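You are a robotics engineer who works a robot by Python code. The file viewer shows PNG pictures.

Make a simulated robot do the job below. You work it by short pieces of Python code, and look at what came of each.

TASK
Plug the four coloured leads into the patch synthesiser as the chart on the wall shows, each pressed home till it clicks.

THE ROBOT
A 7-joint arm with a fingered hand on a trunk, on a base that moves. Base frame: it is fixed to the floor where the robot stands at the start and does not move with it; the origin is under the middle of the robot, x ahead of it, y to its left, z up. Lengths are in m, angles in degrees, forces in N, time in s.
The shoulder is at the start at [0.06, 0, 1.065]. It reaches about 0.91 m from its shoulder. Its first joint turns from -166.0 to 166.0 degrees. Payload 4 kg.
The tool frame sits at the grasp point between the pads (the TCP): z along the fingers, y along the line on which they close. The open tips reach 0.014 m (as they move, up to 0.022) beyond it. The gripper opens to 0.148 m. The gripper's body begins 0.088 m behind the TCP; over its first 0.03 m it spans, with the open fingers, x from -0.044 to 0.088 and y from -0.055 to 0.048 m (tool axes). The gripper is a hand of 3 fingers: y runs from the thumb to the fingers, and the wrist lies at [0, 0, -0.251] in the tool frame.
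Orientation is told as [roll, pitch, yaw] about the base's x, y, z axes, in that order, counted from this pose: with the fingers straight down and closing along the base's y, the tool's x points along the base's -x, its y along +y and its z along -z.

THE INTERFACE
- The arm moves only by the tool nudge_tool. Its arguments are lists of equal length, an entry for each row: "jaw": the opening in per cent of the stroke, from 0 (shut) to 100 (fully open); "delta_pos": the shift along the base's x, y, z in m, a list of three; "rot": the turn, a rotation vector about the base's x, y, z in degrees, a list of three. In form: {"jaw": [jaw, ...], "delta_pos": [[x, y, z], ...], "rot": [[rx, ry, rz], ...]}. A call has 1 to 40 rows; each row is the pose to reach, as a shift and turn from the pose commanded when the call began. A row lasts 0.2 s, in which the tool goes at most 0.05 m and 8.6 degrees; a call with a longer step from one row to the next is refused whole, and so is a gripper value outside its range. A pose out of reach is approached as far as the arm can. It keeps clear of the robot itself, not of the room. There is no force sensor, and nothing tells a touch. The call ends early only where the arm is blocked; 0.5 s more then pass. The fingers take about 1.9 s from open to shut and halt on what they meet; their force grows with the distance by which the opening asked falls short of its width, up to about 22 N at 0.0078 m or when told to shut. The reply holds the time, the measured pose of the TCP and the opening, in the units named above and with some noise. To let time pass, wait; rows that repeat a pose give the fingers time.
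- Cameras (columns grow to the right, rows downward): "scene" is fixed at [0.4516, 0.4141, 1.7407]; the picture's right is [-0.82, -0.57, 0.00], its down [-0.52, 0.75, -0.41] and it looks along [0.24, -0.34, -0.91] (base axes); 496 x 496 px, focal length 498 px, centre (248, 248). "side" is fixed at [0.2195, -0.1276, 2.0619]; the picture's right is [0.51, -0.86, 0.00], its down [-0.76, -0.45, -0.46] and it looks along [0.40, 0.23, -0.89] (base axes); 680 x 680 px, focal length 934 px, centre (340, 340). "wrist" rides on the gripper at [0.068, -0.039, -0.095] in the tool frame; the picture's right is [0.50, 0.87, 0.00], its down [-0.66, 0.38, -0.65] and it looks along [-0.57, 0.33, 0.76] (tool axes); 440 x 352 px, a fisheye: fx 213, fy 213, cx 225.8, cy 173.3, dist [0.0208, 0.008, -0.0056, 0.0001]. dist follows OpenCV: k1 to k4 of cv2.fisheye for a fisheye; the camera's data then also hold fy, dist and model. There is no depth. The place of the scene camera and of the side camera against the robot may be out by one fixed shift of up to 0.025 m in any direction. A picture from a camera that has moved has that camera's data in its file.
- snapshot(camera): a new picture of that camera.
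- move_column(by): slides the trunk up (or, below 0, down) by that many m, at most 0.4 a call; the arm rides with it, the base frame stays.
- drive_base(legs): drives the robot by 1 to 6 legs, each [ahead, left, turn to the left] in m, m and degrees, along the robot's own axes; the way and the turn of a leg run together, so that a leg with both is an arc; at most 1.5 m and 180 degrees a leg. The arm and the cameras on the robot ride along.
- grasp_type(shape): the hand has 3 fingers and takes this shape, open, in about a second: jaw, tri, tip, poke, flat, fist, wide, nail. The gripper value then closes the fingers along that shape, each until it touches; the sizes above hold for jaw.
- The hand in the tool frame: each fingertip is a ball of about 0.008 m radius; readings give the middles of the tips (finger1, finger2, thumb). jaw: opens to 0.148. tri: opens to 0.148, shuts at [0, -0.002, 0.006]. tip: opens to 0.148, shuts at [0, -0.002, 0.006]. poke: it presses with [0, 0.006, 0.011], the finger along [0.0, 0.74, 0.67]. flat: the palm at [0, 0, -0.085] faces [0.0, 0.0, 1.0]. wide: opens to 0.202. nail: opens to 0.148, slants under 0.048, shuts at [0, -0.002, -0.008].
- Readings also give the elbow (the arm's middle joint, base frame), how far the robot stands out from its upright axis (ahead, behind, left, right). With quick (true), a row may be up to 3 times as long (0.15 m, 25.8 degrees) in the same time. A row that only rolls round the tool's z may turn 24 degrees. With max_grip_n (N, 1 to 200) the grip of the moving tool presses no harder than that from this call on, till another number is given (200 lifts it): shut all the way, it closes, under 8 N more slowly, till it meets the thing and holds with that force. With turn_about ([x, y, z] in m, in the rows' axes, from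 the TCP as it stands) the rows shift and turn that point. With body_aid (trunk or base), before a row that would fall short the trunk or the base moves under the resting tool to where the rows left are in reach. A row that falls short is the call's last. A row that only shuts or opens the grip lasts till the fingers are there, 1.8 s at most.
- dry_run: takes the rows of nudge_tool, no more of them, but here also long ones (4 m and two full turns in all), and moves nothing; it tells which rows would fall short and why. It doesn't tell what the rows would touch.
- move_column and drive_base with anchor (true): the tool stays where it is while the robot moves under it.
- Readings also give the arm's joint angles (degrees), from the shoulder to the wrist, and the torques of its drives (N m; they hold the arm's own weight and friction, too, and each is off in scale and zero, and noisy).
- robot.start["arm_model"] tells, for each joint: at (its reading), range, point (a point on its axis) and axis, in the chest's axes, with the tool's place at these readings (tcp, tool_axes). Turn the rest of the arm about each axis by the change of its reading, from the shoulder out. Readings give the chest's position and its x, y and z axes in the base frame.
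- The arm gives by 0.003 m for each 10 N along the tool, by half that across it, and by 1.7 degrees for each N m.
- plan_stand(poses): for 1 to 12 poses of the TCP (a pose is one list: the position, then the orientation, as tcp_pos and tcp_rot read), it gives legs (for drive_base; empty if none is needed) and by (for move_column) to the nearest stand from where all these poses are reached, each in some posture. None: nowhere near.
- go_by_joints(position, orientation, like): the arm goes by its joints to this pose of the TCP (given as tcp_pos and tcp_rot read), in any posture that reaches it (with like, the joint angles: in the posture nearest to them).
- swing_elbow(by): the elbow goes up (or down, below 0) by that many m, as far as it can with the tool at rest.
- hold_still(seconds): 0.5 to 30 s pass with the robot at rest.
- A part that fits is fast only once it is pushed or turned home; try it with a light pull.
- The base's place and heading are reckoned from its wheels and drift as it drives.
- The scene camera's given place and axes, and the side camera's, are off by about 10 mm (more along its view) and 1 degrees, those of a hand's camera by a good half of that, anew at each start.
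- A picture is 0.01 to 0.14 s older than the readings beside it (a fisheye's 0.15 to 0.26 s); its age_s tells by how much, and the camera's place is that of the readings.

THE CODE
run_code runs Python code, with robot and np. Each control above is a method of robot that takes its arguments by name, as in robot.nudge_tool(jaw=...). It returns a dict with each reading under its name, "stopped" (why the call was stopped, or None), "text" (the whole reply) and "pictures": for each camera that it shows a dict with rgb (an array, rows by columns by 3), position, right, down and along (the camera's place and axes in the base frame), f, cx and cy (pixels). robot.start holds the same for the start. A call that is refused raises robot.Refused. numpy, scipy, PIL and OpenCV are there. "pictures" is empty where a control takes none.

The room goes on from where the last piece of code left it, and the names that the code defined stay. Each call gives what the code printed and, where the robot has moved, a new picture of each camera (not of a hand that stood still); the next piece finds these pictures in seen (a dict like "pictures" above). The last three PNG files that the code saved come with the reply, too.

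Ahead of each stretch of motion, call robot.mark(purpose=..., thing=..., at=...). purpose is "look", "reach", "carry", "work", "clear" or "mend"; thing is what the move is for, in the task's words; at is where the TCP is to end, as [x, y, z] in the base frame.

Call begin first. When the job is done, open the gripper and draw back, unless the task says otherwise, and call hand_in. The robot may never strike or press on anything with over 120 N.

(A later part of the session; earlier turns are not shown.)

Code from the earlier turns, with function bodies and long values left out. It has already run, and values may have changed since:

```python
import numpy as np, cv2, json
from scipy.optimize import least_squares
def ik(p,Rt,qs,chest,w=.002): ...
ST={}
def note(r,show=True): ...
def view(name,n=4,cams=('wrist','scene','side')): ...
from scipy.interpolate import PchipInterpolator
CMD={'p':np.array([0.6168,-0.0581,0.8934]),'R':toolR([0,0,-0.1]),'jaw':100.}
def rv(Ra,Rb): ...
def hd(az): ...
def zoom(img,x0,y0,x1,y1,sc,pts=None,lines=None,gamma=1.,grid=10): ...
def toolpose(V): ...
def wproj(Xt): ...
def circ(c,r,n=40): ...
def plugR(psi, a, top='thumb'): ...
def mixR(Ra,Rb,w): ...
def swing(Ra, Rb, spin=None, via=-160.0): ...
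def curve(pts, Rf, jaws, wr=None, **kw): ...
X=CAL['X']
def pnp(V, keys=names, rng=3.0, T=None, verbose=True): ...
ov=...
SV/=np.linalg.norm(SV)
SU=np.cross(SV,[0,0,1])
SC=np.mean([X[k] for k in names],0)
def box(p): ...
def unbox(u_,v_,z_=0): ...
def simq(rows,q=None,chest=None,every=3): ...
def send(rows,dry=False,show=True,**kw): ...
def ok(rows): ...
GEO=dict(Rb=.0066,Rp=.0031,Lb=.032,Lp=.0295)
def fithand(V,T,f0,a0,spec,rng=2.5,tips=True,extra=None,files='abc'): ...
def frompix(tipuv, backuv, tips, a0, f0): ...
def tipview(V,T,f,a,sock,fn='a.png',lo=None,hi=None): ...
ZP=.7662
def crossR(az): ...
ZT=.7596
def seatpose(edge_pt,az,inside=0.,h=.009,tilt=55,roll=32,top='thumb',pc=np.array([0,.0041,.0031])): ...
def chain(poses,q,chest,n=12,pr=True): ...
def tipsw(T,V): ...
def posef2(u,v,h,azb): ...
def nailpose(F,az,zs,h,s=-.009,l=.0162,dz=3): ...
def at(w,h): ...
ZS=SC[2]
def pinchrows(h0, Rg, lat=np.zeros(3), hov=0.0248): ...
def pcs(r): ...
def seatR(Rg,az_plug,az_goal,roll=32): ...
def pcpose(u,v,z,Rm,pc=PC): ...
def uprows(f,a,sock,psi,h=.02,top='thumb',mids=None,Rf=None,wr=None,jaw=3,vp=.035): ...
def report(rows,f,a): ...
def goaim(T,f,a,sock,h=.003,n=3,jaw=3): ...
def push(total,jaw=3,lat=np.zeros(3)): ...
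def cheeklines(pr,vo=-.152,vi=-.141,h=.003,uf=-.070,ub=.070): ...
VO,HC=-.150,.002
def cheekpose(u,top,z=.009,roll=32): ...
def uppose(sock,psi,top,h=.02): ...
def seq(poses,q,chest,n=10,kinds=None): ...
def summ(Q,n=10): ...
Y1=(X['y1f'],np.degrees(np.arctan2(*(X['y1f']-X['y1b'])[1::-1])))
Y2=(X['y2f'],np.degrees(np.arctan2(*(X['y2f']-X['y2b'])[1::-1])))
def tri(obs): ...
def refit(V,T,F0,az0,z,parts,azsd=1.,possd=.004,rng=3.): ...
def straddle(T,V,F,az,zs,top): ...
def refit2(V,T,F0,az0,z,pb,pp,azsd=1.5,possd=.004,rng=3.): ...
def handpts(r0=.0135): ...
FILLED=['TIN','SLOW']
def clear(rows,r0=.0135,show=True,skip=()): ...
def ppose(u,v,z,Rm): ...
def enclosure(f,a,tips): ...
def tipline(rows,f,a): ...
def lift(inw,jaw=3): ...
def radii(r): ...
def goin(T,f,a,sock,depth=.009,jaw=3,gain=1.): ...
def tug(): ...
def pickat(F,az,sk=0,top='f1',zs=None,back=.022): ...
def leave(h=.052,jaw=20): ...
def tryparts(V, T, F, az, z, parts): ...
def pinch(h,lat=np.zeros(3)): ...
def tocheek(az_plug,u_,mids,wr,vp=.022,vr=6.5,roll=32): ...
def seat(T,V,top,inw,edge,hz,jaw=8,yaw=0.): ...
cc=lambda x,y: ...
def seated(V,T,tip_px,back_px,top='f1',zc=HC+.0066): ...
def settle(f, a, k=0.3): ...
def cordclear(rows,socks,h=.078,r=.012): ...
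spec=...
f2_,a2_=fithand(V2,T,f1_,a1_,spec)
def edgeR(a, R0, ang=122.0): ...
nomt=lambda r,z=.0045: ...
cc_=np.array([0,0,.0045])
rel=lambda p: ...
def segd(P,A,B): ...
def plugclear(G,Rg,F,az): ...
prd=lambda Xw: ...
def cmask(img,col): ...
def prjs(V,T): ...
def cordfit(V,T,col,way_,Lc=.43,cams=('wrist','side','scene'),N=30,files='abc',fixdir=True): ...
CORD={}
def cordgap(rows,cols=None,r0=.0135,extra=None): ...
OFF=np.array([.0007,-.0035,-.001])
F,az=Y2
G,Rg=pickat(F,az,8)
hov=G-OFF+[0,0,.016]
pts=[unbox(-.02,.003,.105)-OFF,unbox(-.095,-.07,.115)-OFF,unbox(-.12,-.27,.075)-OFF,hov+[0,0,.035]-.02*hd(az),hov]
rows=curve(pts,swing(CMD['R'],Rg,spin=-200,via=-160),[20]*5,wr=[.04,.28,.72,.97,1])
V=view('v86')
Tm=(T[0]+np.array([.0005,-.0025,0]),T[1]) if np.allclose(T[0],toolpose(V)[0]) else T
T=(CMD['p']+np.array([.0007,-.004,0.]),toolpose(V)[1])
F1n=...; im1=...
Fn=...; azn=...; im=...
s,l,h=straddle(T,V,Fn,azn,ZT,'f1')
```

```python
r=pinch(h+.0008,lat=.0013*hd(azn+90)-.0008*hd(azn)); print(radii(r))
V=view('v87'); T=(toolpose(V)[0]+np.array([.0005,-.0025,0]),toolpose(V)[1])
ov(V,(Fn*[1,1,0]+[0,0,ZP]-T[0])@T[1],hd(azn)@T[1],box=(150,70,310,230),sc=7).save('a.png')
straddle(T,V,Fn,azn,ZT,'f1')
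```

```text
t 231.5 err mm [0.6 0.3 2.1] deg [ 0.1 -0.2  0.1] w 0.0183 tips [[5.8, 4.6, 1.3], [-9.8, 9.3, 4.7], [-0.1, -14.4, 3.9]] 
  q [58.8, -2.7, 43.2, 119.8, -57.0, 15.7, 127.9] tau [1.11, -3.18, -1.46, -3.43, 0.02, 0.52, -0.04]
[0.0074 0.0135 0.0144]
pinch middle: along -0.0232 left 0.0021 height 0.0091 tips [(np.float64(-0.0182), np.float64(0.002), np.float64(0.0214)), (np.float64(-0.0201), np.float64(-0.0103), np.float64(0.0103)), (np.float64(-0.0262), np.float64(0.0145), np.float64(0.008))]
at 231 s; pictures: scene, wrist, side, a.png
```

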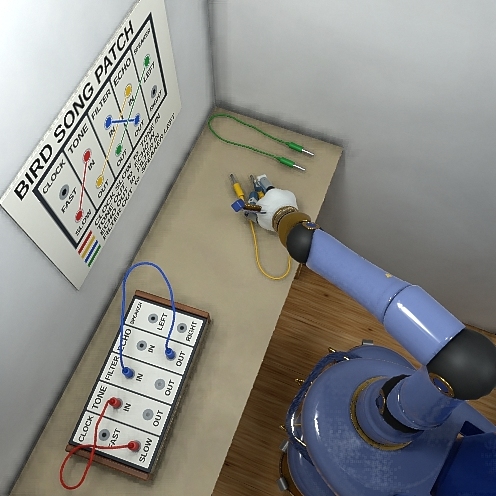

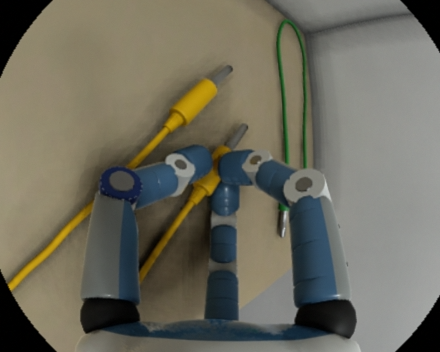

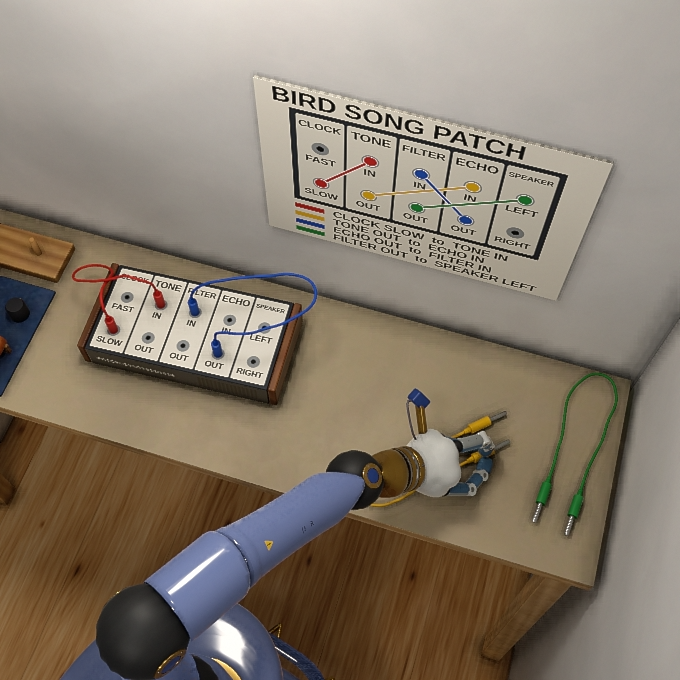

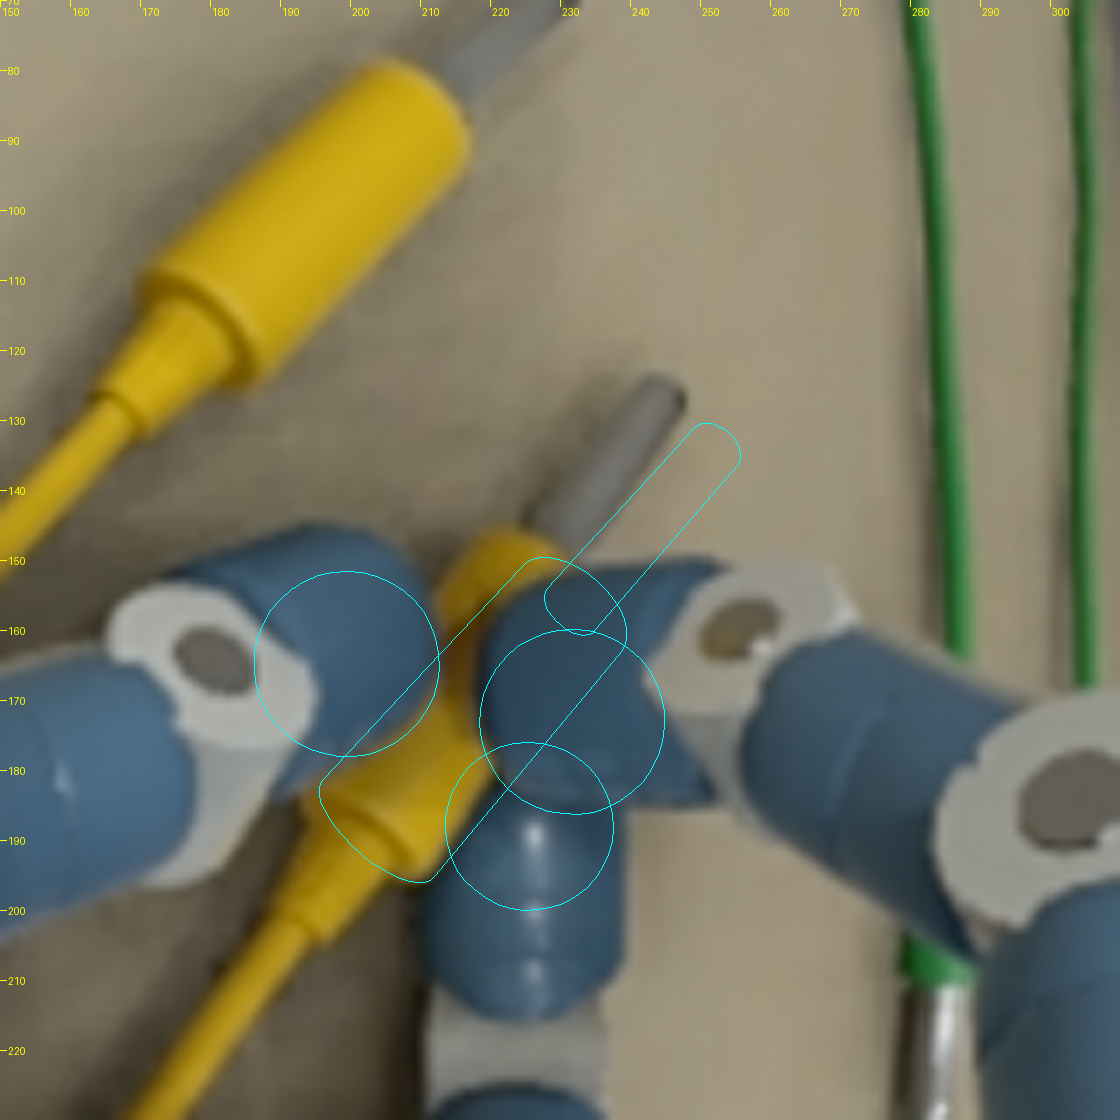

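```python
def tocheek2(u_,mids,wr,a_=np.array([.39,.16,.907]),cp_=np.array([-.0046,-.0035,.0053]),vp=.026,vr=6.5,hz=.009):
    a_=a_/np.linalg.norm(a_); R0=CMD['R']; Rs=edgeR(a_,R0)[0]; b0=box(CMD['p']+OFF+R0@cp_)
    Pw=np.array([b0,b0+[0,0,.007]]+[m(b0) if callable(m) else m for m in mids]+[[u_,VO-.022,HC+.026],[u_,VO-.008,HC+.023],[u_,VO-.0025,HC+.0066+hz]]); W=np.r_[0,0,wr,.95,1,1]
    ang=np.linalg.norm(rv(Rs,R0)); d=np.r_[0,np.cumsum(np.maximum(np.linalg.norm(np.diff(Pw,axis=0),axis=1)/np.r_[.008,[vp]*(len(Pw)-4),.016,.01],np.abs(np.diff(W))*ang/vr))]
    n=int(np.ceil(d[-1]))+1; fp=PchipInterpolator(d,Pw); fw=PchipInterpolator(d,W); out=[]
    for x in np.linspace(0,d[-1],n+1)[1:]:
        Rm=mixR(R0,Rs,float(fw(x))); out.append((pcpose(*fp(x),Rm,cp_),Rm,8))
    return out
print(f2_-.024*a2_, box(CMD['p']+OFF))
OFF=np.array([.0005,-.004,-.0003])
rows=tocheek2(-.028,[lambda b:b+[0,.012,.028],[-.05,-.30,.018]],[.06,.55])
print(len(rows)); clear(rows); cordgap(rows); simq(rows,every=2); print(ok(rows))
tipline(rows,np.array([.0041,0,.0274]),np.array([.37,.14,.9185]))
```

```text
[-0.0049 -0.0032  0.0057] [-0.0728 -0.457  -0.0409]
16
1:table/f21 3 | 2:table/f21 23 | 3:table/f21 32 | 4:table/f21 38 | 5:table/f21 44 | 6:table/f21 47 | 7:table/f21 50 | 8:table/f21 52 | 9:table/f21 54 | 10:table/f21 55 | 11:synth/th2 49 | 12:synth/th1 38 | 13:synth/th1 28 | 14:synth/th0 25 | 15:synth/f20 17 | 16:synth/f20 8
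1:b/cam 182 | 2:b/cam 175 | 3:b/cam 167 | 4:b/cam 157 | 5:b/cam 146 | 6:b/cam 136 | 7:b/cam 127 | 8:b/cam 119 | 9:b/th2 109 | 10:b/th2 92 | 11:b/th1 76 | 12:b/th1 59 | 13:b/th1 48 | 14:b/f11 42 | 15:b/f11 34 | 16:b/f11 33
1 [ 58.  -3.  43. 119. -54.  16. 125.] 0.0
3 [ 39.  -8.  22. 119. -17.  15.  88.] 0.0
5 [ 22. -12.   6. 121.   4.  16.  68.] 0.0
7 [  8. -15.  -4. 123.  16.  17.  57.] 0.0
9 [ -5. -18. -11. 125.  26.  17.  49.] 0.0
11 [-18. -20. -19. 127.  35.  15.  41.] 0.0
13 [-33. -22. -28. 129.  42.  12.  34.] 0.0
15 [-50. -26. -37. 131.  46.   7.  28.] 0.0
16 [-52. -26. -39. 132.  47.   5.  28.] 0.0
every row is in reach
True
1:[-36, -496, -52] 3:[-31, -463, -22] 5:[-21, -414, -7] 7:[-8, -357, 4] 9:[3, -303, 11] 11:[15, -247, 18] 13:[24, -194, 24] 15:[25, -157, 24] 16:[25, -151, 16]
at 231 s; pictures: scene, wrist, side
```

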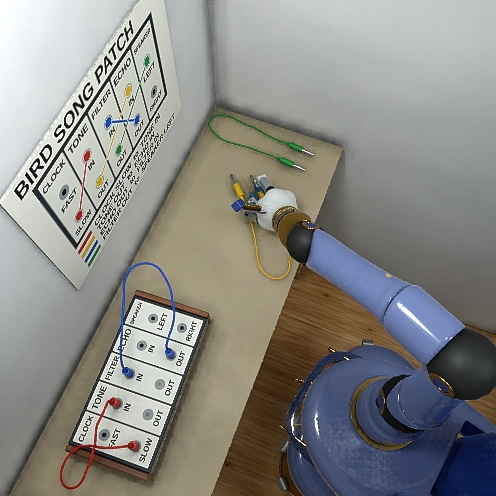

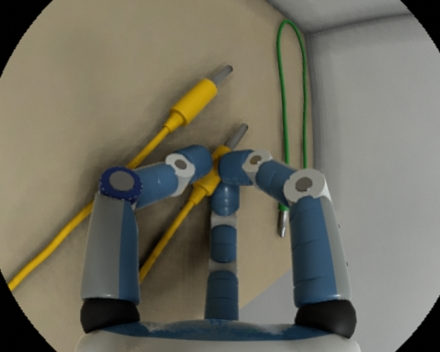

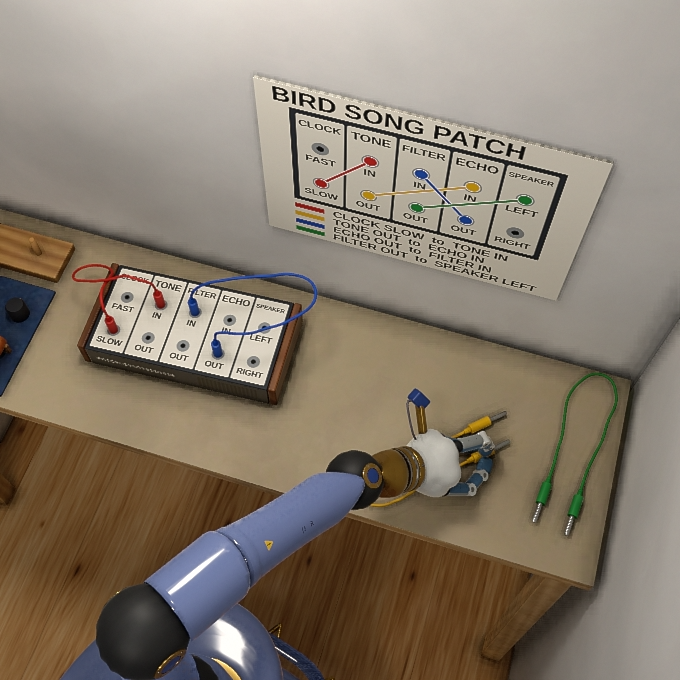

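```python
ch=np.array(ST['r']['chest position'])
for u_ in(-.028,-.015,0):
    p,Rm,_=rows[-1]; p=p+(u_+.028)*SU
    for qs in ([-1,-8,4,125,100,20,-15],[25,-8,30,125,100,20,-15],[-25,-8,-20,125,100,20,-15]):
        q,e=ik(p,Rm,np.array(qs,float),ch,w=.02); q2,e=ik(p-[0,0,.013],Rm,q,ch,w=.02); print(u_,q.round(0),q2.round(0),round(e,2))
    cordgap([(p+[0,0,z],Rm,0) for z in(-.013,0,.015)])
d=send(rows,dry=True); print(d['text'])
```

```text
-0.028 [  1. -19.   1. 133.  88.  25.  -6.] [  1. -18.   1. 134.  92.  25. -10.] 0.04
-0.028 [ 26. -20.  21. 133.  92.  34.  -5.] [ 26. -19.  21. 134.  95.  33.  -9.] 0.03
-0.028 [-21. -19. -17. 133.  85.  18.  -6.] [-22. -19. -17. 134.  90.  18. -10.] 0.06
1:b/f11 42 | 2:b/f11 33 | 3:b/f10 27
-0.015 [  1. -16.   2. 131.  90.  25.  -7.] [  1. -15.   2. 132.  94.  25. -11.] 0.04
-0.015 [ 26. -18.  22. 131.  92.  32.  -6.] [ 26. -17.  23. 132.  96.  32. -10.] 0.03
-0.015 [-23. -17. -18. 131.  87.  18.  -7.] [-23. -16. -18. 132.  92.  18. -12.] 0.07
1:b/f11 35 | 2:b/f11 27 | 3:b/f11 19
0 [  0. -14.   2. 129.  91.  24.  -8.] [  0. -13.   2. 130.  95.  24. -13.] 0.05
0 [ 26. -15.  24. 129.  93.  30.  -7.] [ 26. -14.  24. 130.  97.  30. -11.] 0.03
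0 [-24. -14. -18. 129.  89.  18.  -8.] [-24. -14. -19. 130.  94.  18. -13.] 0.07
1:b/f11 28 | 2:b/f11 20 | 3:b/f11 10
every row is in reach
every row is in reach
fingertips at the last pose, as now bent (base frame): [[0.704, 0.236, 0.843], [0.703, 0.231, 0.827], [0.696, 0.253, 0.837]]
at 231 s; pictures: scene, wrist, side
```

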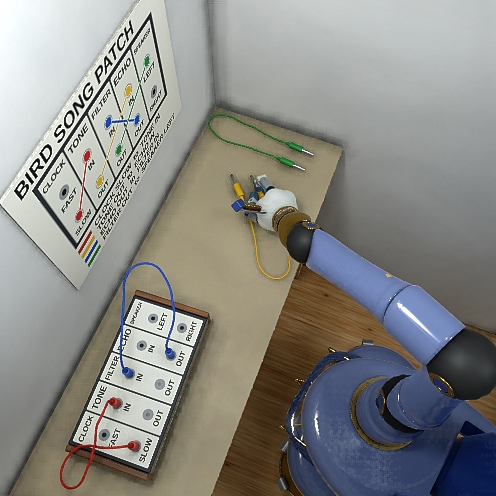

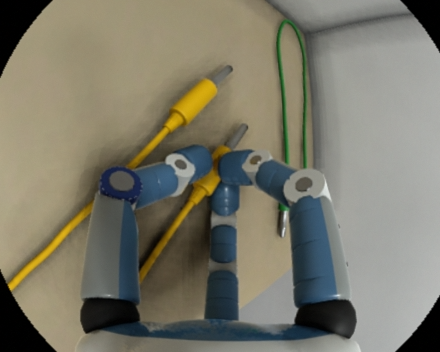

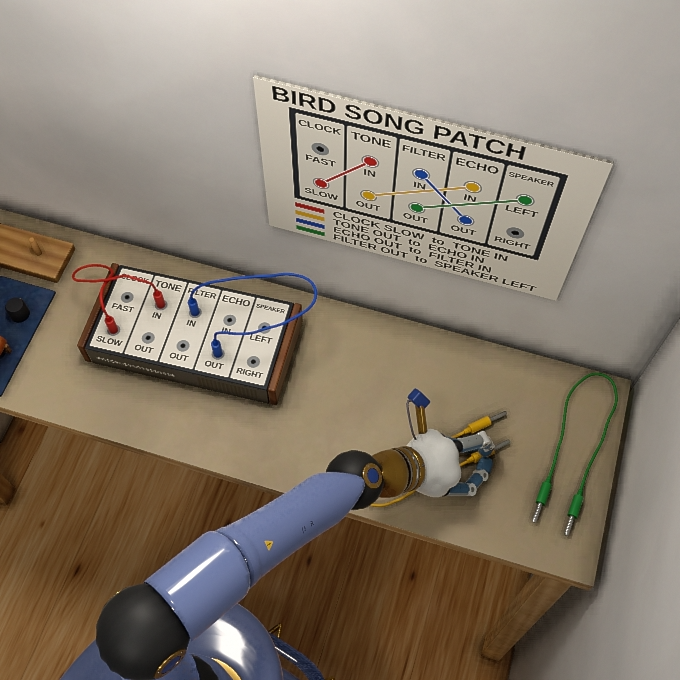

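```python
robot.mark(purpose='carry',thing='yellow lead',at=[float(v) for v in rows[-1][0]])
r=send(rows); print(radii(r))
V=view('v88'); T=pnp(V); print(T[0]-CMD['p'])
zoom(V['wrist']['f32'],170,100,280,230,8,gamma=.8).save('c.png')
```

```text
t 235.0 err mm [ 0.3 -0.   1.7] deg [-0.3 -0.1  0.2] w 0.0161 tips [[10.0, 5.2, 2.9], [-13.2, 6.8, 4.7], [-0.1, -14.3, 4.9]] 
  q [-44.8, -23.8, -33.9, 132.1, 64.8, 8.4, 10.9] tau [0.56, -1.18, 2.07, -7.14, 0.1, -0.07, 0.09]
[0.0113 0.0148 0.0143]
pnp ['TIN', 'EIN', 'LEFT', 'TOUT', 'FOUT', 'EOUT', 'RIGHT'] shift mm [ 0.6 -2.4  0. ] deg [0.02 0.09 0.22] cost 1.8
[-0.0001 -0.004   0.0013]
at 235 s; pictures: scene, wrist, side, c.png
```

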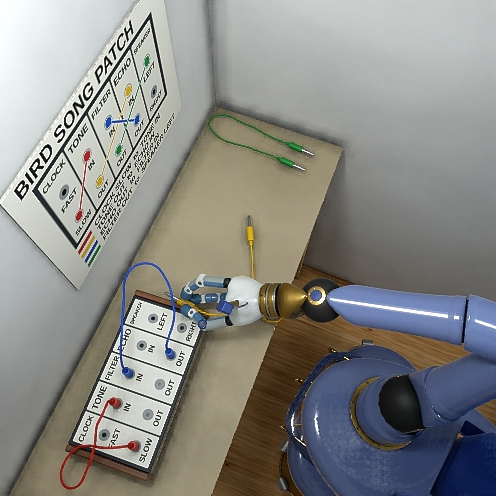

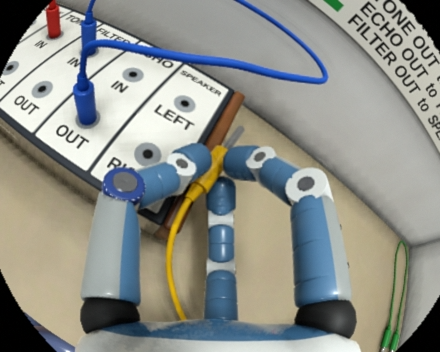

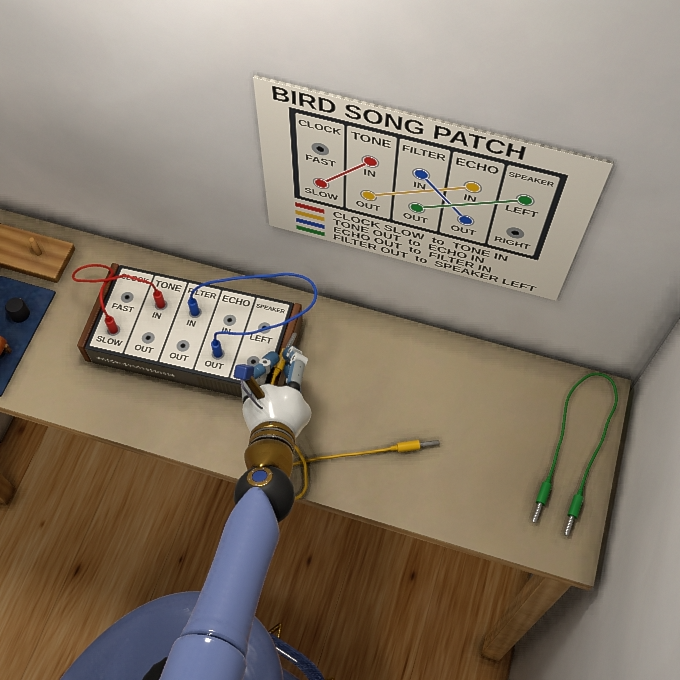

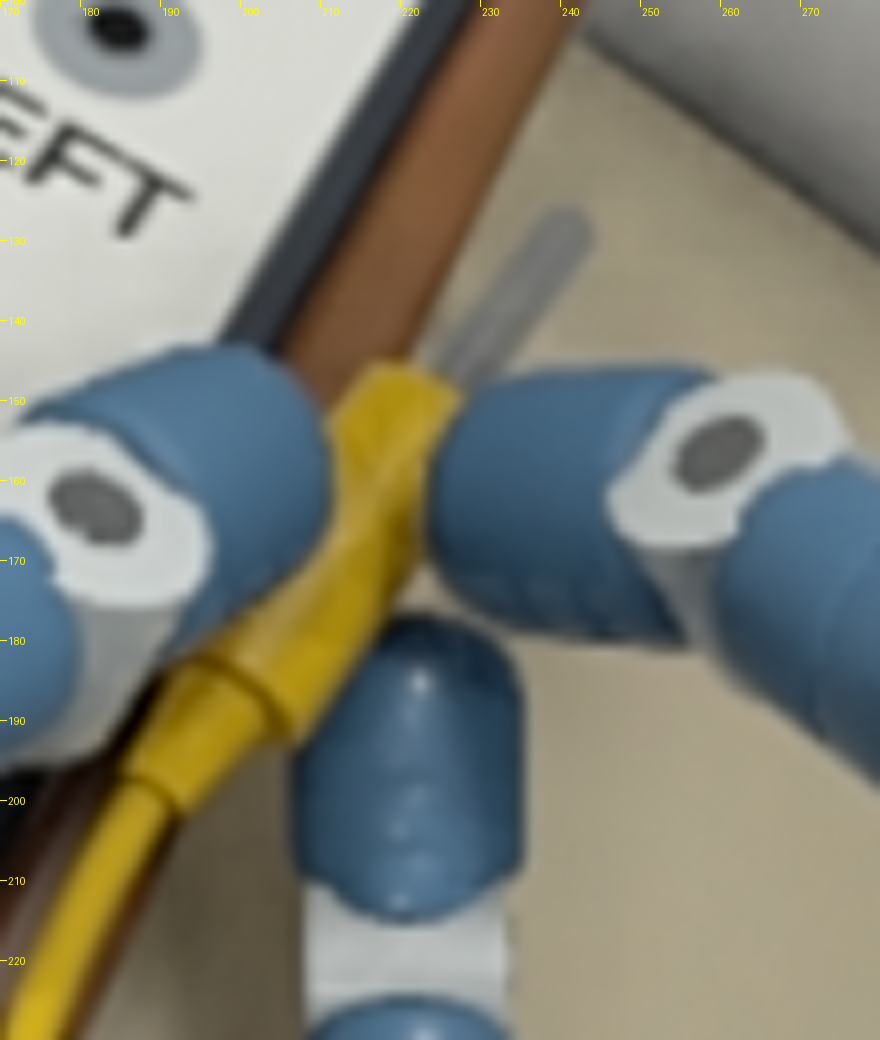

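```python
spec_c={'wrist':([('side','Rb',1,-.031,-.012,6),('side','Rb',-1,-.004,-.001,2),('side','Rb',-1,-.032,-.030,1),('front',[-45,-30,-15,0,15,30]),('back',[-110,-125,110,125])],[('side','Rp',1,.010,.026,6),('side','Rp',-1,.010,.026,6),('tip',)])}
def frompix2(tipuv,backuv,tips,a0,f0,idx=(1,2)):
    tips=np.array(tips)
    def rs(x):
        a=x[3:]/np.linalg.norm(x[3:]); f=x[:3]; w=tips[list(idx)]-f; d=np.linalg.norm(w-np.outer(w@a,a),axis=1)
        return np.r_[(wproj(f+GEO['Lp']*a)[0]-tipuv)/.6,(wproj(f-GEO['Lb']*a)[0]-backuv)/.8,(d-.013)/.001,(np.linalg.norm(x[3:])-1)*100,(a-a0)/.3]
    x=least_squares(rs,np.r_[f0,a0],x_scale=[.001]*3+[.03]*3).x; return x[:3],x[3:]/np.linalg.norm(x[3:])
def pair(tips,idx=(1,2)):
    def e(f,a):
        w=np.array(tips)[list(idx)]-f; return (np.linalg.norm(w-np.outer(w@a,a),axis=1)-.0128)/.001
    return e
f,a=frompix2(np.array([240.5,129.5]),np.array([199,187.]),V['r']['fingertips'],np.array([.5,.28,.82]),np.array([.004,0,.024])); print(f,a)
f,a=fithand(V,T,f,a,spec_c,tips=False,extra=pair(V['r']['fingertips'])); enclosure(f,a,V['r']['fingertips'])
print('plug front',rel(T[0]+T[1]@f),'back',rel(T[0]+T[1]@(f-.032*a)),'centre',rel(T[0]+T[1]@cc_),'tips',[rel(t).tolist() for t in tipsw(T,V)])
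Rs,cur=edgeR(a,T[1]); print(cur,rv(Rs,T[1]))
tips=np.array(V['r']['fingertips']); s_=((tips[1:]-f)@a).mean(); cp=f+s_*a
print(s_,'tips rel plug',[(box(SC+Rs@(t-cp))*1000).round(1).tolist() for t in tips],'centre',(box(SC+Rs@(cc_-cp))*1000).round(1))
for r_ in(.0132,.019): print(r_,[(box(SC+Rs@(t-cc_))*1000).round(1).tolist() for t in nomt(r_)])
```

```text
[-0.0002  0.0017  0.0271] [0.3995 0.3089 0.8632]
f [0.0001 0.002  0.0282] a [0.4472 0.2977 0.8435] theta 32.5 tip [0.0133 0.0108 0.0531] cost 20.9 tip dist [0.0222 0.0126 0.0143] axial [-0.016  -0.0244 -0.0247]
gaps between the tips, round the barrel [225.  63.  71.]
plug front [-5.  -3.8 12.3] back [-36.6   0.7  10.1] centre [-26.9  -5.8  21.5] tips [[-23.6, -11.1, 31.1], [-30.8, -12.7, 8.9], [-28.9, 8.3, 22.0]]
119.0584866641454 [1.7624 4.3402 8.2188]
-0.024526906562579935 tips rel plug [[8.5, -10.7, 19.4], [0.1, -12.4, -2.3], [-0.1, 8.1, 11.8]] centre [ 3.8 -5.6 10.4]
0.0132 [[7.1, -5.9, 9.4], [-3.1, -6.6, -11.0], [-3.9, 12.5, 1.5]]
0.019 [[10.2, -8.5, 13.6], [-4.5, -9.5, -15.8], [-5.7, 18.0, 2.2]]
at 235 s; pictures: a.png
```

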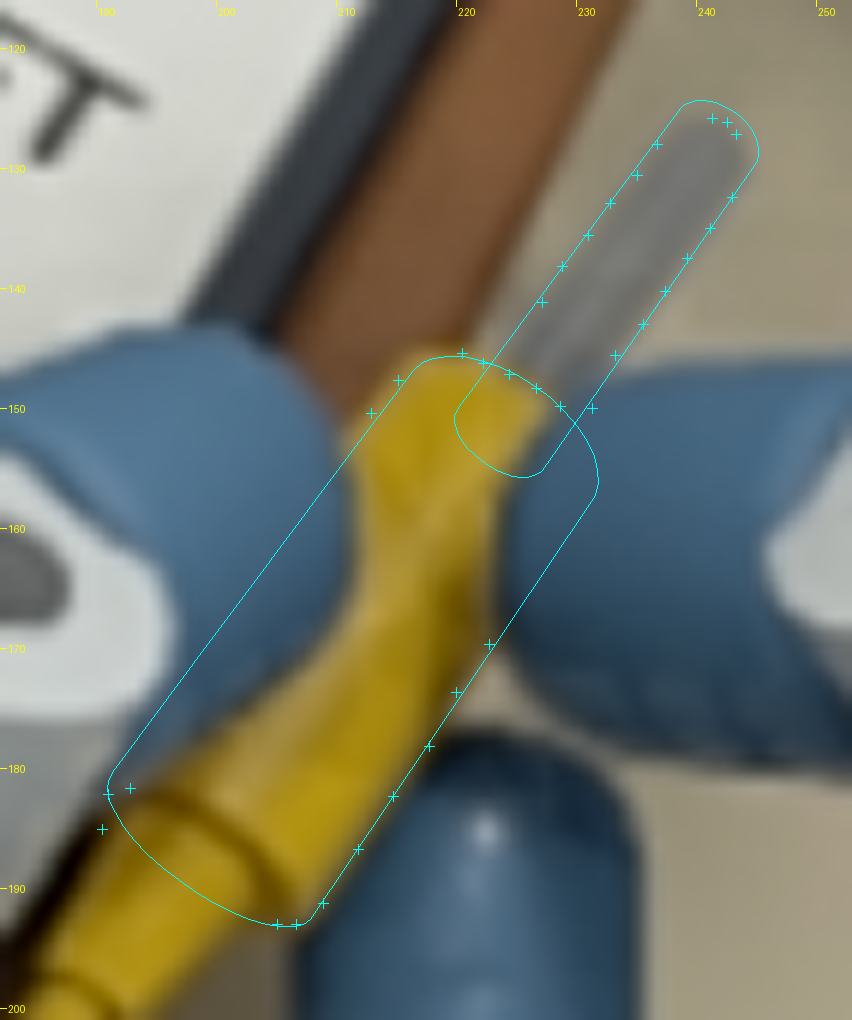

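```python
def seat2(T,f,a,tips,land=-2.,end=(-1.5,5.8),jaw=8):
    Rs,_=edgeR(a,T[1]); dR=Rs@T[1].T; tips=np.array(tips); cp=f+((tips[1:]-f)@a).mean()*a; off=T[0]-CMD['p']
    b=box(T[0]+T[1]@cp); u_=b[0]; R0=CMD['R']; R1=dR@R0
    P_=lambda pt,v,z,Rm:unbox(u_,VO+v*1e-3,HC+z*1e-3)-off-(Rm@R0.T@T[1])@pt
    zl=np.sqrt(6.6**2-min(land,0)**2); z0=(b[2]-HC)*1e3; v0=(b[1]-VO)*1e3
    Rh=mixR(R0,R1,.65); rows=[(P_(cp,v0+.7*(land-v0),max(z0-.3*(z0-zl),zl+2),Rh),Rh,jaw),(P_(cp,land,zl+.5,R1),R1,jaw)]
    c0=box(SC+Rs@(cc_-cp))*1e3; s=np.array([land,zl])+c0[1:]; e=np.array(end)
    n=max(2,int(np.ceil(np.linalg.norm(e-s)/3.2)))
    for w in np.linspace(0,1,n+1)[1:]:
        x=s+(e-s)*w; rows.append((P_(cp,x[0]-c0[1],x[1]-c0[2],R1),R1,jaw))
    return rows
rows=seat2(T,f,a,V['r']['fingertips']); print([rel(p+T[0]-CMD['p']+Rm@cc_).tolist() for p,Rm,_ in rows]); print(ok(rows))
r=send(rows,max_grip_n=4); print(radii(r))
V=view('v89'); T=pnp(V); print(T[0]-CMD['p'])
print('centre',rel(T[0]+T[1]@cc_),'tips',[rel(t).tolist() for t in tipsw(T,V)])
zoom(V['wrist']['f32'],170,100,280,230,8,gamma=.8,lines=[circ(np.array(t),.008) for t in V['r']['fingertips']]).save('c.png')
```

```text
[[-25.9, -7.1, 19.9], [-25.4, -7.6, 17.2], [-25.4, -6.1, 14.0], [-25.4, -4.6, 11.3], [-25.4, -3.0, 8.5], [-25.4, -1.5, 5.8]]
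every row is in reach
True
t 236.7 err mm [ 0.5 -3.6  3.1] deg [ 0.  -0.2 -0.1] w 0.0154 tips [[11.9, 5.8, 4.9], [-11.0, 6.2, 4.9], [-0.1, -14.3, 4.9]] 
  q [-42.6, -18.8, -39.4, 128.7, 67.0, 24.8, 6.0] tau [-0.73, -0.13, 2.19, -3.15, -0.17, 0.33, 0.07]
[0.0132 0.0126 0.0143]
pnp ['FAST', 'TIN', 'FIN', 'EIN', 'LEFT', 'TOUT', 'FOUT', 'EOUT', 'RIGHT'] shift mm [ 0.8 -3.   0.7] deg [0.19 0.17 0.13] cost 3.6
[-0.0003 -0.006   0.0025]
centre [-26.2  -3.4   7.1] tips [[-18.9, -8.4, 16.8], [-29.0, -9.4, -3.7], [-30.1, 10.3, 8.5]]
at 237 s; pictures: scene, wrist, side, c.png
```

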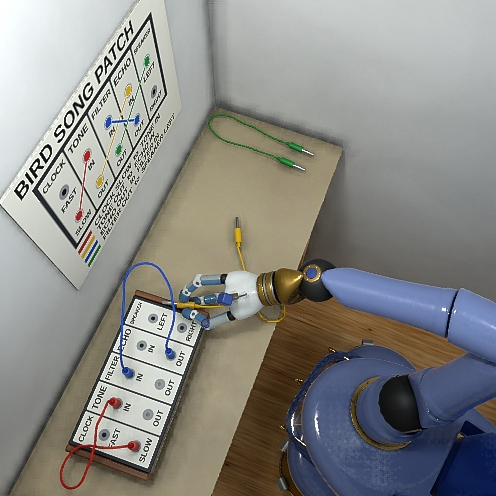

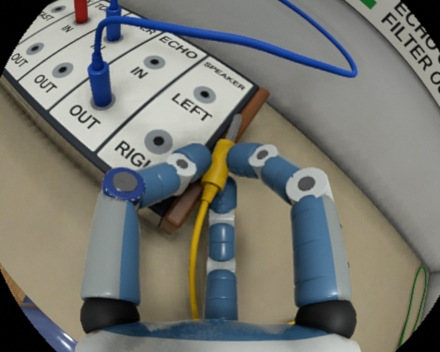

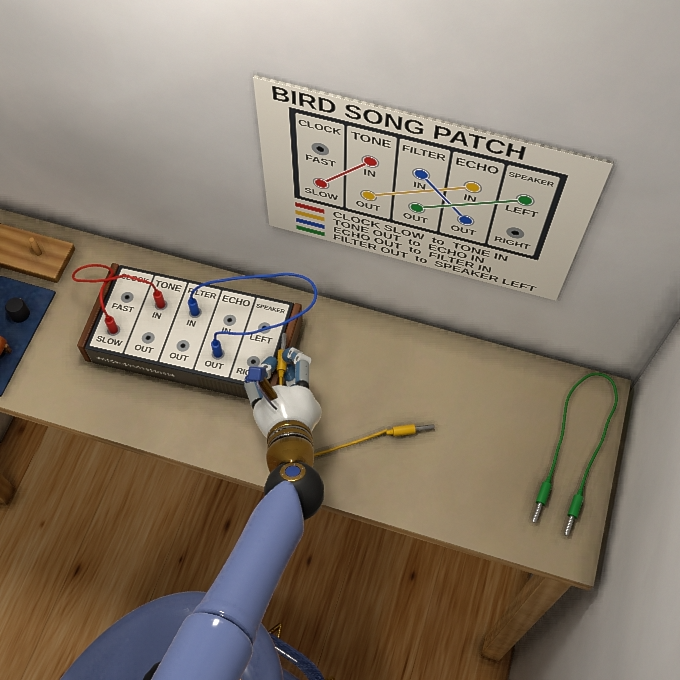

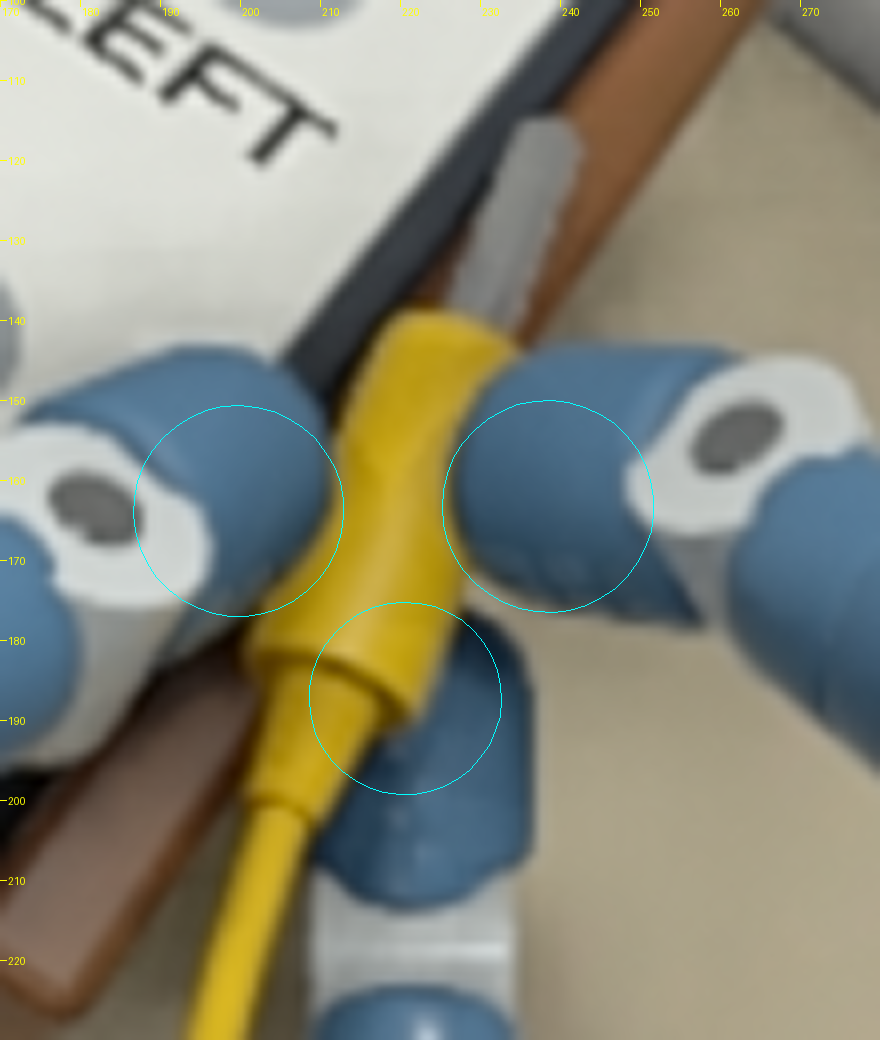

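```python
OFF=np.array([.0003,-.004,0])
L=lift(SV); pl=L[-1][0]; Rm=CMD['R']
L=L[:3]+[(pl+du*SU+dv_*SV+[0,0,dz],Rm,3) for du,dv_,dz in [(-.004,0,0),(-.018,-.001,.007),(-.038,-.002,.014),(-.052,-.003,.018)]]
cordgap(L); print(ok(L))
r=send(L,max_grip_n=12); print(radii(r))
V=view('v90'); T=pnp(V); print(T[0]-CMD['p'])
zoom(V['wrist']['f32'],170,100,280,230,8,gamma=.8).save('c.png')
f,a=frompix(np.array([238,118.5]),np.array([211.5,184.]),V['r']['fingertips'],np.array([.39,.14,.9]),np.array([.008,0,.026]))
f,a=fithand(V,T,f,a,spec); enclosure(f,a,V['r']['fingertips'])
```

```text
1:b/f11 39 | 2:b/f11 37 | 3:b/f11 34 | 4:b/f11 31 | 5:b/f11 38 | 6:b/f10 54 | 7:b/f10 65
every row is in reach
True
t 239.6 err mm [-1.  -1.  -0.3] deg [-0.1 -0.  -0.1] w 0.0139 tips [[10.4, 6.0, 4.7], [-10.2, 6.9, 5.2], [0.4, -14.1, 5.1]] 
  q [-29.3, -28.2, -28.4, 130.1, 50.3, 30.0, 23.2] tau [-0.1, -0.58, 1.41, -7.17, 0.45, -0.2, 0.11]
[0.012  0.0123 0.0141]
pnp ['FAST', 'EIN', 'LEFT', 'TOUT', 'FOUT', 'EOUT', 'RIGHT'] shift mm [-0.8 -2.5  1.1] deg [ 0.26  0.02 -0.01] cost 3.2
[-0.0007 -0.0054  0.    ]
f [ 0.0069 -0.0004  0.0241] a [0.3401 0.0496 0.9391] theta 20.1 tip [0.0169 0.0011 0.0518] cost 19.6 tip dist [0.0123 0.0128 0.0127] axial [-0.0167 -0.0232 -0.0208]
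gaps between the tips, round the barrel [133. 124. 103.]
at 240 s; pictures: scene, wrist, side, c.png, a.png
```

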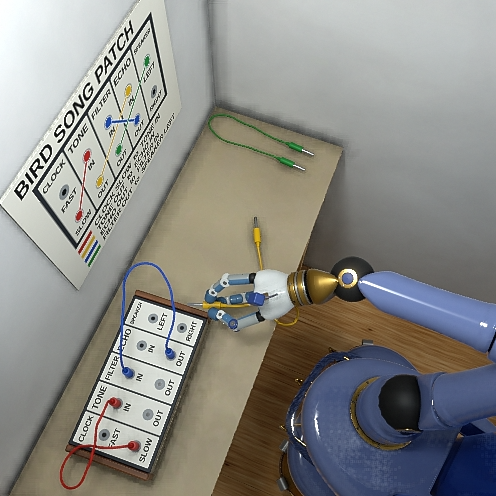

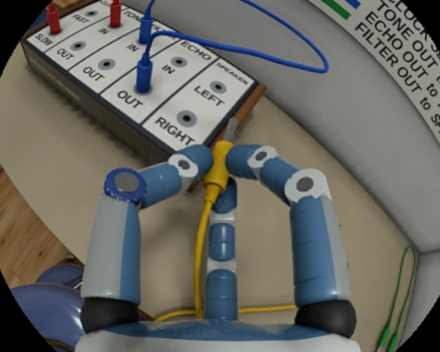

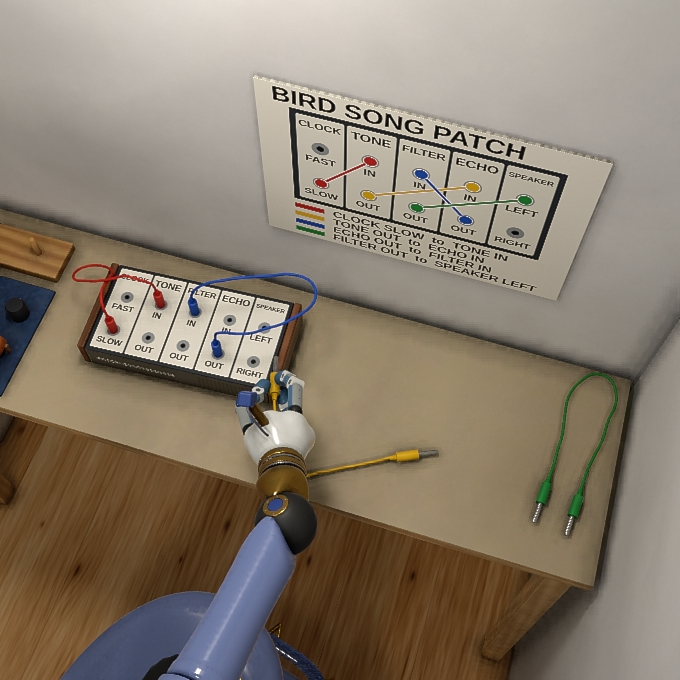

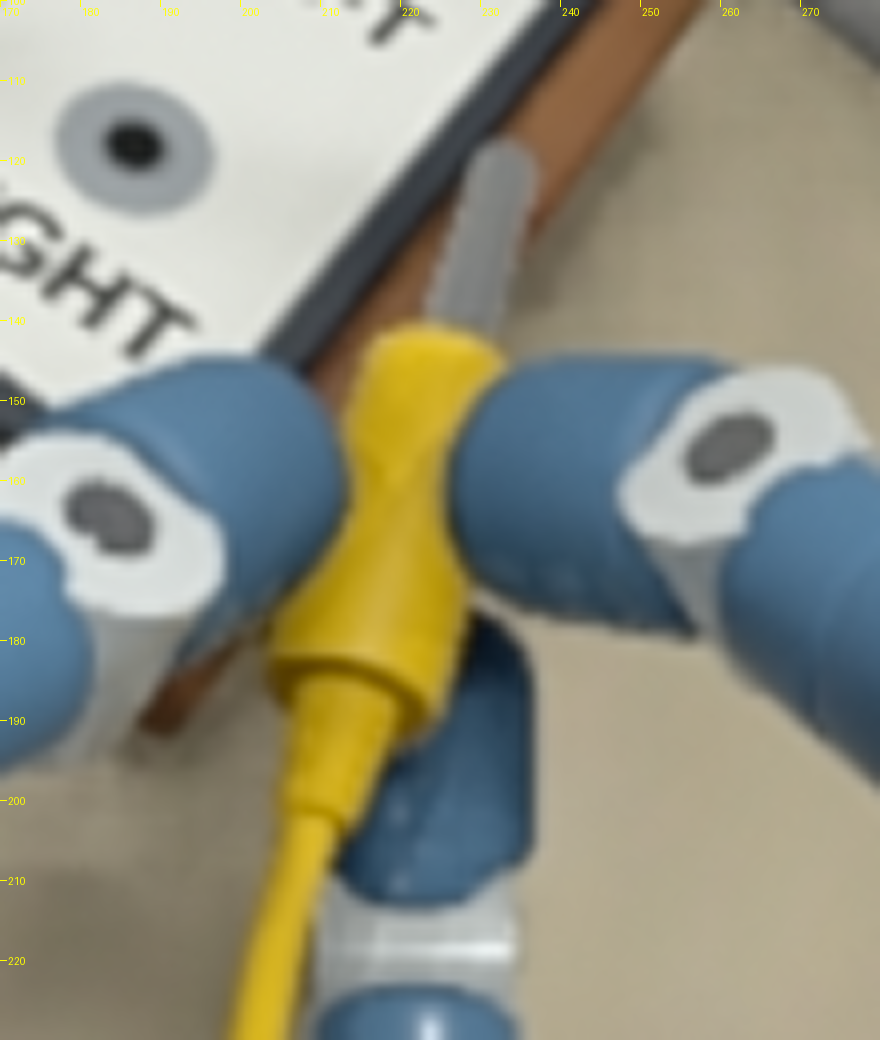

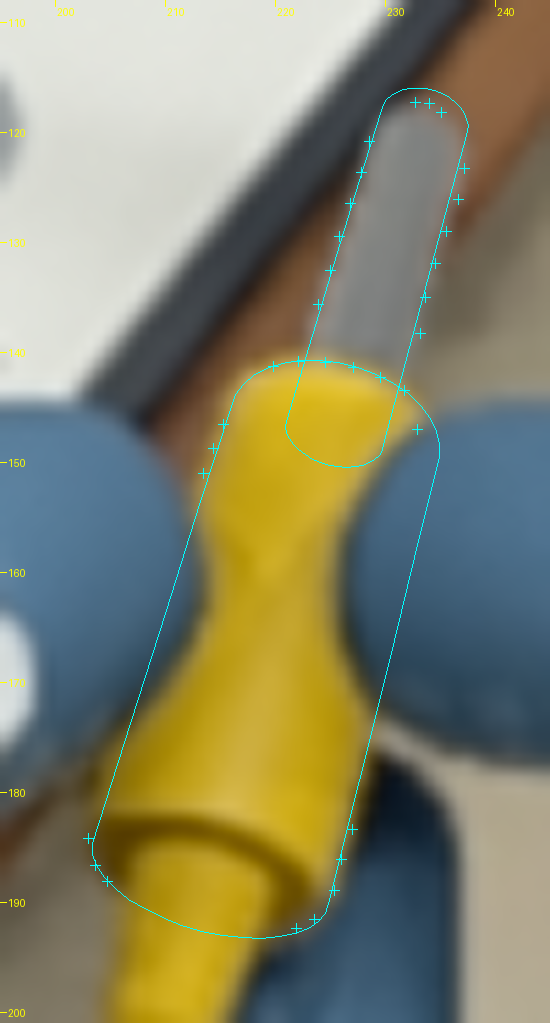

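```python
fs,as_=settle(f,a,.25); print(fs,as_)
def homepose(f,a,sock,psi,h=-.0295):
    Ri=plugR(psi,a,'f1'); return (X[sock]+[0,0,h]-Ri@(f+.0295*a)-OFF,Ri,3)
def plugs_only(rows,r0=.0135):
    P,lab=handpts(r0); out={}
    for p,Rm,_ in rows:
        W=p+OFF+P[:,:3]@Rm.T; B=np.c_[(W-SC)@SU,(W-SC)@SV,W[:,2]-ZS]
        for s_ in FILLED:
            c=box(X[s_]); d=np.hypot(np.maximum(np.hypot(B[:,0]-c[0],B[:,1]-c[1])-.0066,0),np.maximum(B[:,2]-.045,0))-P[:,3]
            out[s_]=min(out.get(s_,99),round(d.min()*1000))
    return out
for psi in(140,152,165,180,-165,-150):
    hp=homepose(fs,as_,'EIN',psi); print(psi,plugs_only([hp]),plugs_only([hp],.0229)); cordgap([homepose(fs,as_,'EIN',psi,h) for h in(.06,.04,.02,0,-.015,-.0295)],extra=(fs,as_))
qn=np.array(ST['r']['joint angles'],float); ch=np.array(ST['r']['chest position'])
sav=dict(CMD)
for dz in (.06,.08,.1,.12):
  for psi in (152,165):
    CMD.update(p=sav['p']+[0,0,dz]); z0=box(CMD['p']+OFF)[2]
    mids=[unbox(-.055,-.135,max(.14,z0+.01)),unbox(.0,-.085,.158),unbox(.022,-.055,.14)]
    rows,Ri=uprows(fs,as_,'EIN',psi,h=.016,top='f1',mids=mids,Rf=lambda Ri:swing(CMD['R'],Ri,spin=psi-20,via=-160),wr=[.3,.75,.97,1,1])
    q=qn.copy(); Q=[];worst=0
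    for p,Rm,_ in rows+[(rows[-1][0]-[0,0,.056],Ri,3)]:
        q,e=ik(p,Rm,q,ch+[0,0,dz]); Q.append(q); worst=max(worst,e)
    Q=np.array(Q); print(dz,psi,'worst',round(worst,2),summ(Q),'minj4',Q[:,3].min().round(0),'end',Q[-2].round(0))
CMD.update(sav)
```

```text
[ 0.0051 -0.0007  0.0247] [0.2581 0.0377 0.9654]
140 {'TIN': 50, 'SLOW': 98, 'EOUT': 26, 'FIN': 12} {'TIN': 48, 'SLOW': 94, 'EOUT': 28, 'FIN': 11}
1:b/plug 13 | 2:b/f20 3 | 3:b/f20 -9 | 4:b/f21 -2 | 5:b/f21 1 | 6:b/f22 -2
152 {'TIN': 62, 'SLOW': 99, 'EOUT': 22, 'FIN': 20} {'TIN': 60, 'SLOW': 99, 'EOUT': 23, 'FIN': 20}
1:b/plug 13 | 2:b/f20 3 | 3:b/f20 -9 | 4:b/f21 -1 | 5:b/f21 1 | 6:b/f22 -2
165 {'TIN': 72, 'SLOW': 99, 'EOUT': 10, 'FIN': 25} {'TIN': 72, 'SLOW': 99, 'EOUT': 11, 'FIN': 26}
1:b/plug 13 | 2:b/f20 4 | 3:b/f20 -10 | 4:b/f21 -3 | 5:b/f21 0 | 6:b/f22 -3
180 {'TIN': 64, 'SLOW': 99, 'EOUT': -3, 'FIN': 17} {'TIN': 62, 'SLOW': 99, 'EOUT': -4, 'FIN': 17}
1:b/plug 13 | 2:b/f20 5 | 3:b/f20 -7 | 4:b/f21 -5 | 5:b/f21 -4 | 6:b/f22 -5
-165 {'TIN': 59, 'SLOW': 99, 'EOUT': -11, 'FIN': 10} {'TIN': 55, 'SLOW': 99, 'EOUT': -12, 'FIN': 7}
1:b/plug 13 | 2:b/f20 7 | 3:b/f20 -5 | 4:b/f21 -9 | 5:b/f21 -10 | 6:b/f12 -10
-150 {'TIN': 56, 'SLOW': 99, 'EOUT': -4, 'FIN': 6} {'TIN': 52, 'SLOW': 99, 'EOUT': -5, 'FIN': 1}
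1:b/plug 13 | 2:b/th0 9 | 3:b/f20 -1 | 4:b/f21 -7 | 5:b/f12 -12 | 6:b/f12 -12
0.06 152 worst 0.0 margin 17 maxstep 11 min|j6| 30 minj4 51.0 end [-23.  20.  10.  66. -13.  83. -59.]
0.06 165 worst 0.0 margin 18 maxstep 11 min|j6| 30 minj4 54.0 end [-27.  18.   2.  69.  -6.  80. -75.]
0.08 152 worst 0.0 margin 17 maxstep 10 min|j6| 29 minj4 58.0 end [-22.  19.  11.  71. -13.  79. -58.]
0.08 165 worst 0.0 margin 17 maxstep 10 min|j6| 30 minj4 60.0 end [-27.  17.   1.  73.  -6.  76. -75.]
0.1 152 worst 0.0 margin 17 maxstep 10 min|j6| 29 minj4 63.0 end [-22.  19.  11.  75. -13.  75. -57.]
0.1 165 worst 0.0 margin 17 maxstep 10 min|j6| 30 minj4 65.0 end [-27.  17.   1.  77.  -6.  72. -75.]
0.12 152 worst 0.0 margin 17 maxstep 9 min|j6| 29 minj4 68.0 end [-22.  19.  10.  78. -13.  72. -57.]
0.12 165 worst 0.0 margin 17 maxstep 9 min|j6| 30 minj4 70.0 end [-28.  17.   1.  81.  -6.  69. -74.]
at 240 s; pictures: none, as the robot has not moved
```

```python
hp=homepose(fs,as_,'EIN',152,.016); be=box(hp[0]+OFF); print(be)
robot.mark(purpose='carry',thing='yellow lead',at=[float(v) for v in hp[0]])
r=robot.move_column(by=.05); note(r,False); CMD['p']=CMD['p']+[0,0,.05]; print(np.array(r['tcp_pos'])-CMD['p'],radii(r),r['chest position'])
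mids=[unbox(-.062,-.14,.132),unbox(-.012,-.095,.156),unbox(be[0]-.007,be[1]-.012,.135)]
rows,Ri=uprows(fs,as_,'EIN',152,h=.016,top='f1',mids=mids,Rf=lambda Ri:swing(CMD['R'],Ri,spin=132,via=-160),wr=[.3,.75,.98,1,1])
tipline(rows,fs,as_); clear(rows); cordgap(rows,extra=(fs,as_)); simq(rows); print(ok(rows))
```

```text
[ 0.028  -0.0521  0.0707]
[-0.0003 -0.0013  0.0007] [0.012  0.0123 0.0126] [0.1961, 0.1342, 0.7513]
1:[-30, -142, 84] 3:[-27, -138, 91] 5:[-24, -134, 97] 7:[-21, -130, 102] 9:[-18, -125, 104] 11:[-14, -120, 105] 13:[-10, -114, 106] 15:[-6, -108, 106] 17:[-2, -102, 106] 19:[2, -95, 106] 21:[7, -89, 104] 23:[11, -83, 99] 25:[17, -75, 91] 27:[28, -56, 53] 29:[29, -54, 16]
1:synth/f21 72 | 2:synth/f21 77 | 3:synth/f21 84 | 4:synth/f21 90 | 5:synth/f20 97 | 6:EOUT/th1 103 | 7:EOUT/th1 103 | 8:EOUT/th1 103 | 9:EOUT/th1 104 | 10:EOUT/th1 104 | 11:EOUT/th0 104 | 12:EOUT/th0 105 | 13:EOUT/th0 105 | 14:EOUT/th0 106 | 15:EOUT/th0 106 | 16:EOUT/th0 107 | 17:EOUT/th0 107 | 18:EOUT/f10 107 | 19:EOUT/f10 106 | 20:EOUT/f10 105 | 21:EOUT/f10 104 | 22:wall/f22 101 | 23:wall/f22 93 | 24:wall/f22 86 | 25:wall/f22 79 | 26:wall/f22 71 | 27:FIN/f10 63 | 28:FIN/f10 41 | 29:FIN/f10 32
1:b/plug 19 | 2:b/plug 18 | 3:b/plug 17 | 4:b/plug 17 | 5:b/plug 17 | 6:b/plug 18 | 7:b/plug 18 | 8:b/plug 18 | 9:b/plug 18 | 10:b/plug 18 | 11:b/plug 19 | 12:b/plug 20 | 13:b/plug 21 | 14:b/plug 22 | 15:b/plug 24 | 16:b/plug 26 | 17:b/plug 28 | 18:b/plug 30 | 19:b/plug 32 | 20:b/plug 34 | 21:b/plug 36 | 22:b/plug 38 | 23:b/plug 39 | 24:b/plug 41 | 25:b/plug 35 | 26:b/plug 27 | 27:b/plug 14 | 28:b/f20 -6 | 29:b/f20 -7
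1 [-29. -28. -28. 129.  48.  30.  24.] 0.0
4 [-23. -26. -18. 124.  34.  32.  25.] 0.0
7 [-19. -24. -10. 117.  20.  36.  23.] 0.0
10 [-18. -20.  -5. 110.   8.  43.  18.] 0.0
13 [-19. -15.  -2. 101.  -1.  51.  10.] 0.0
16 [-22.  -8.   0.  91.  -7.  61.  -3.] 0.0
19 [-23.  -0.   2.  79. -10.  72. -18.] 0.0
22 [-24.   8.   3.  67. -11.  83. -36.] 0.0
25 [-24.  18.   6.  54. -12.  93. -54.] 0.0
28 [-25.  21.   8.  61. -12.  87. -60.] 0.0
29 [-25.  20.   8.  64. -12.  84. -60.] 0.0
every row is in reach
True
at 242 s; pictures: scene, wrist, side
```

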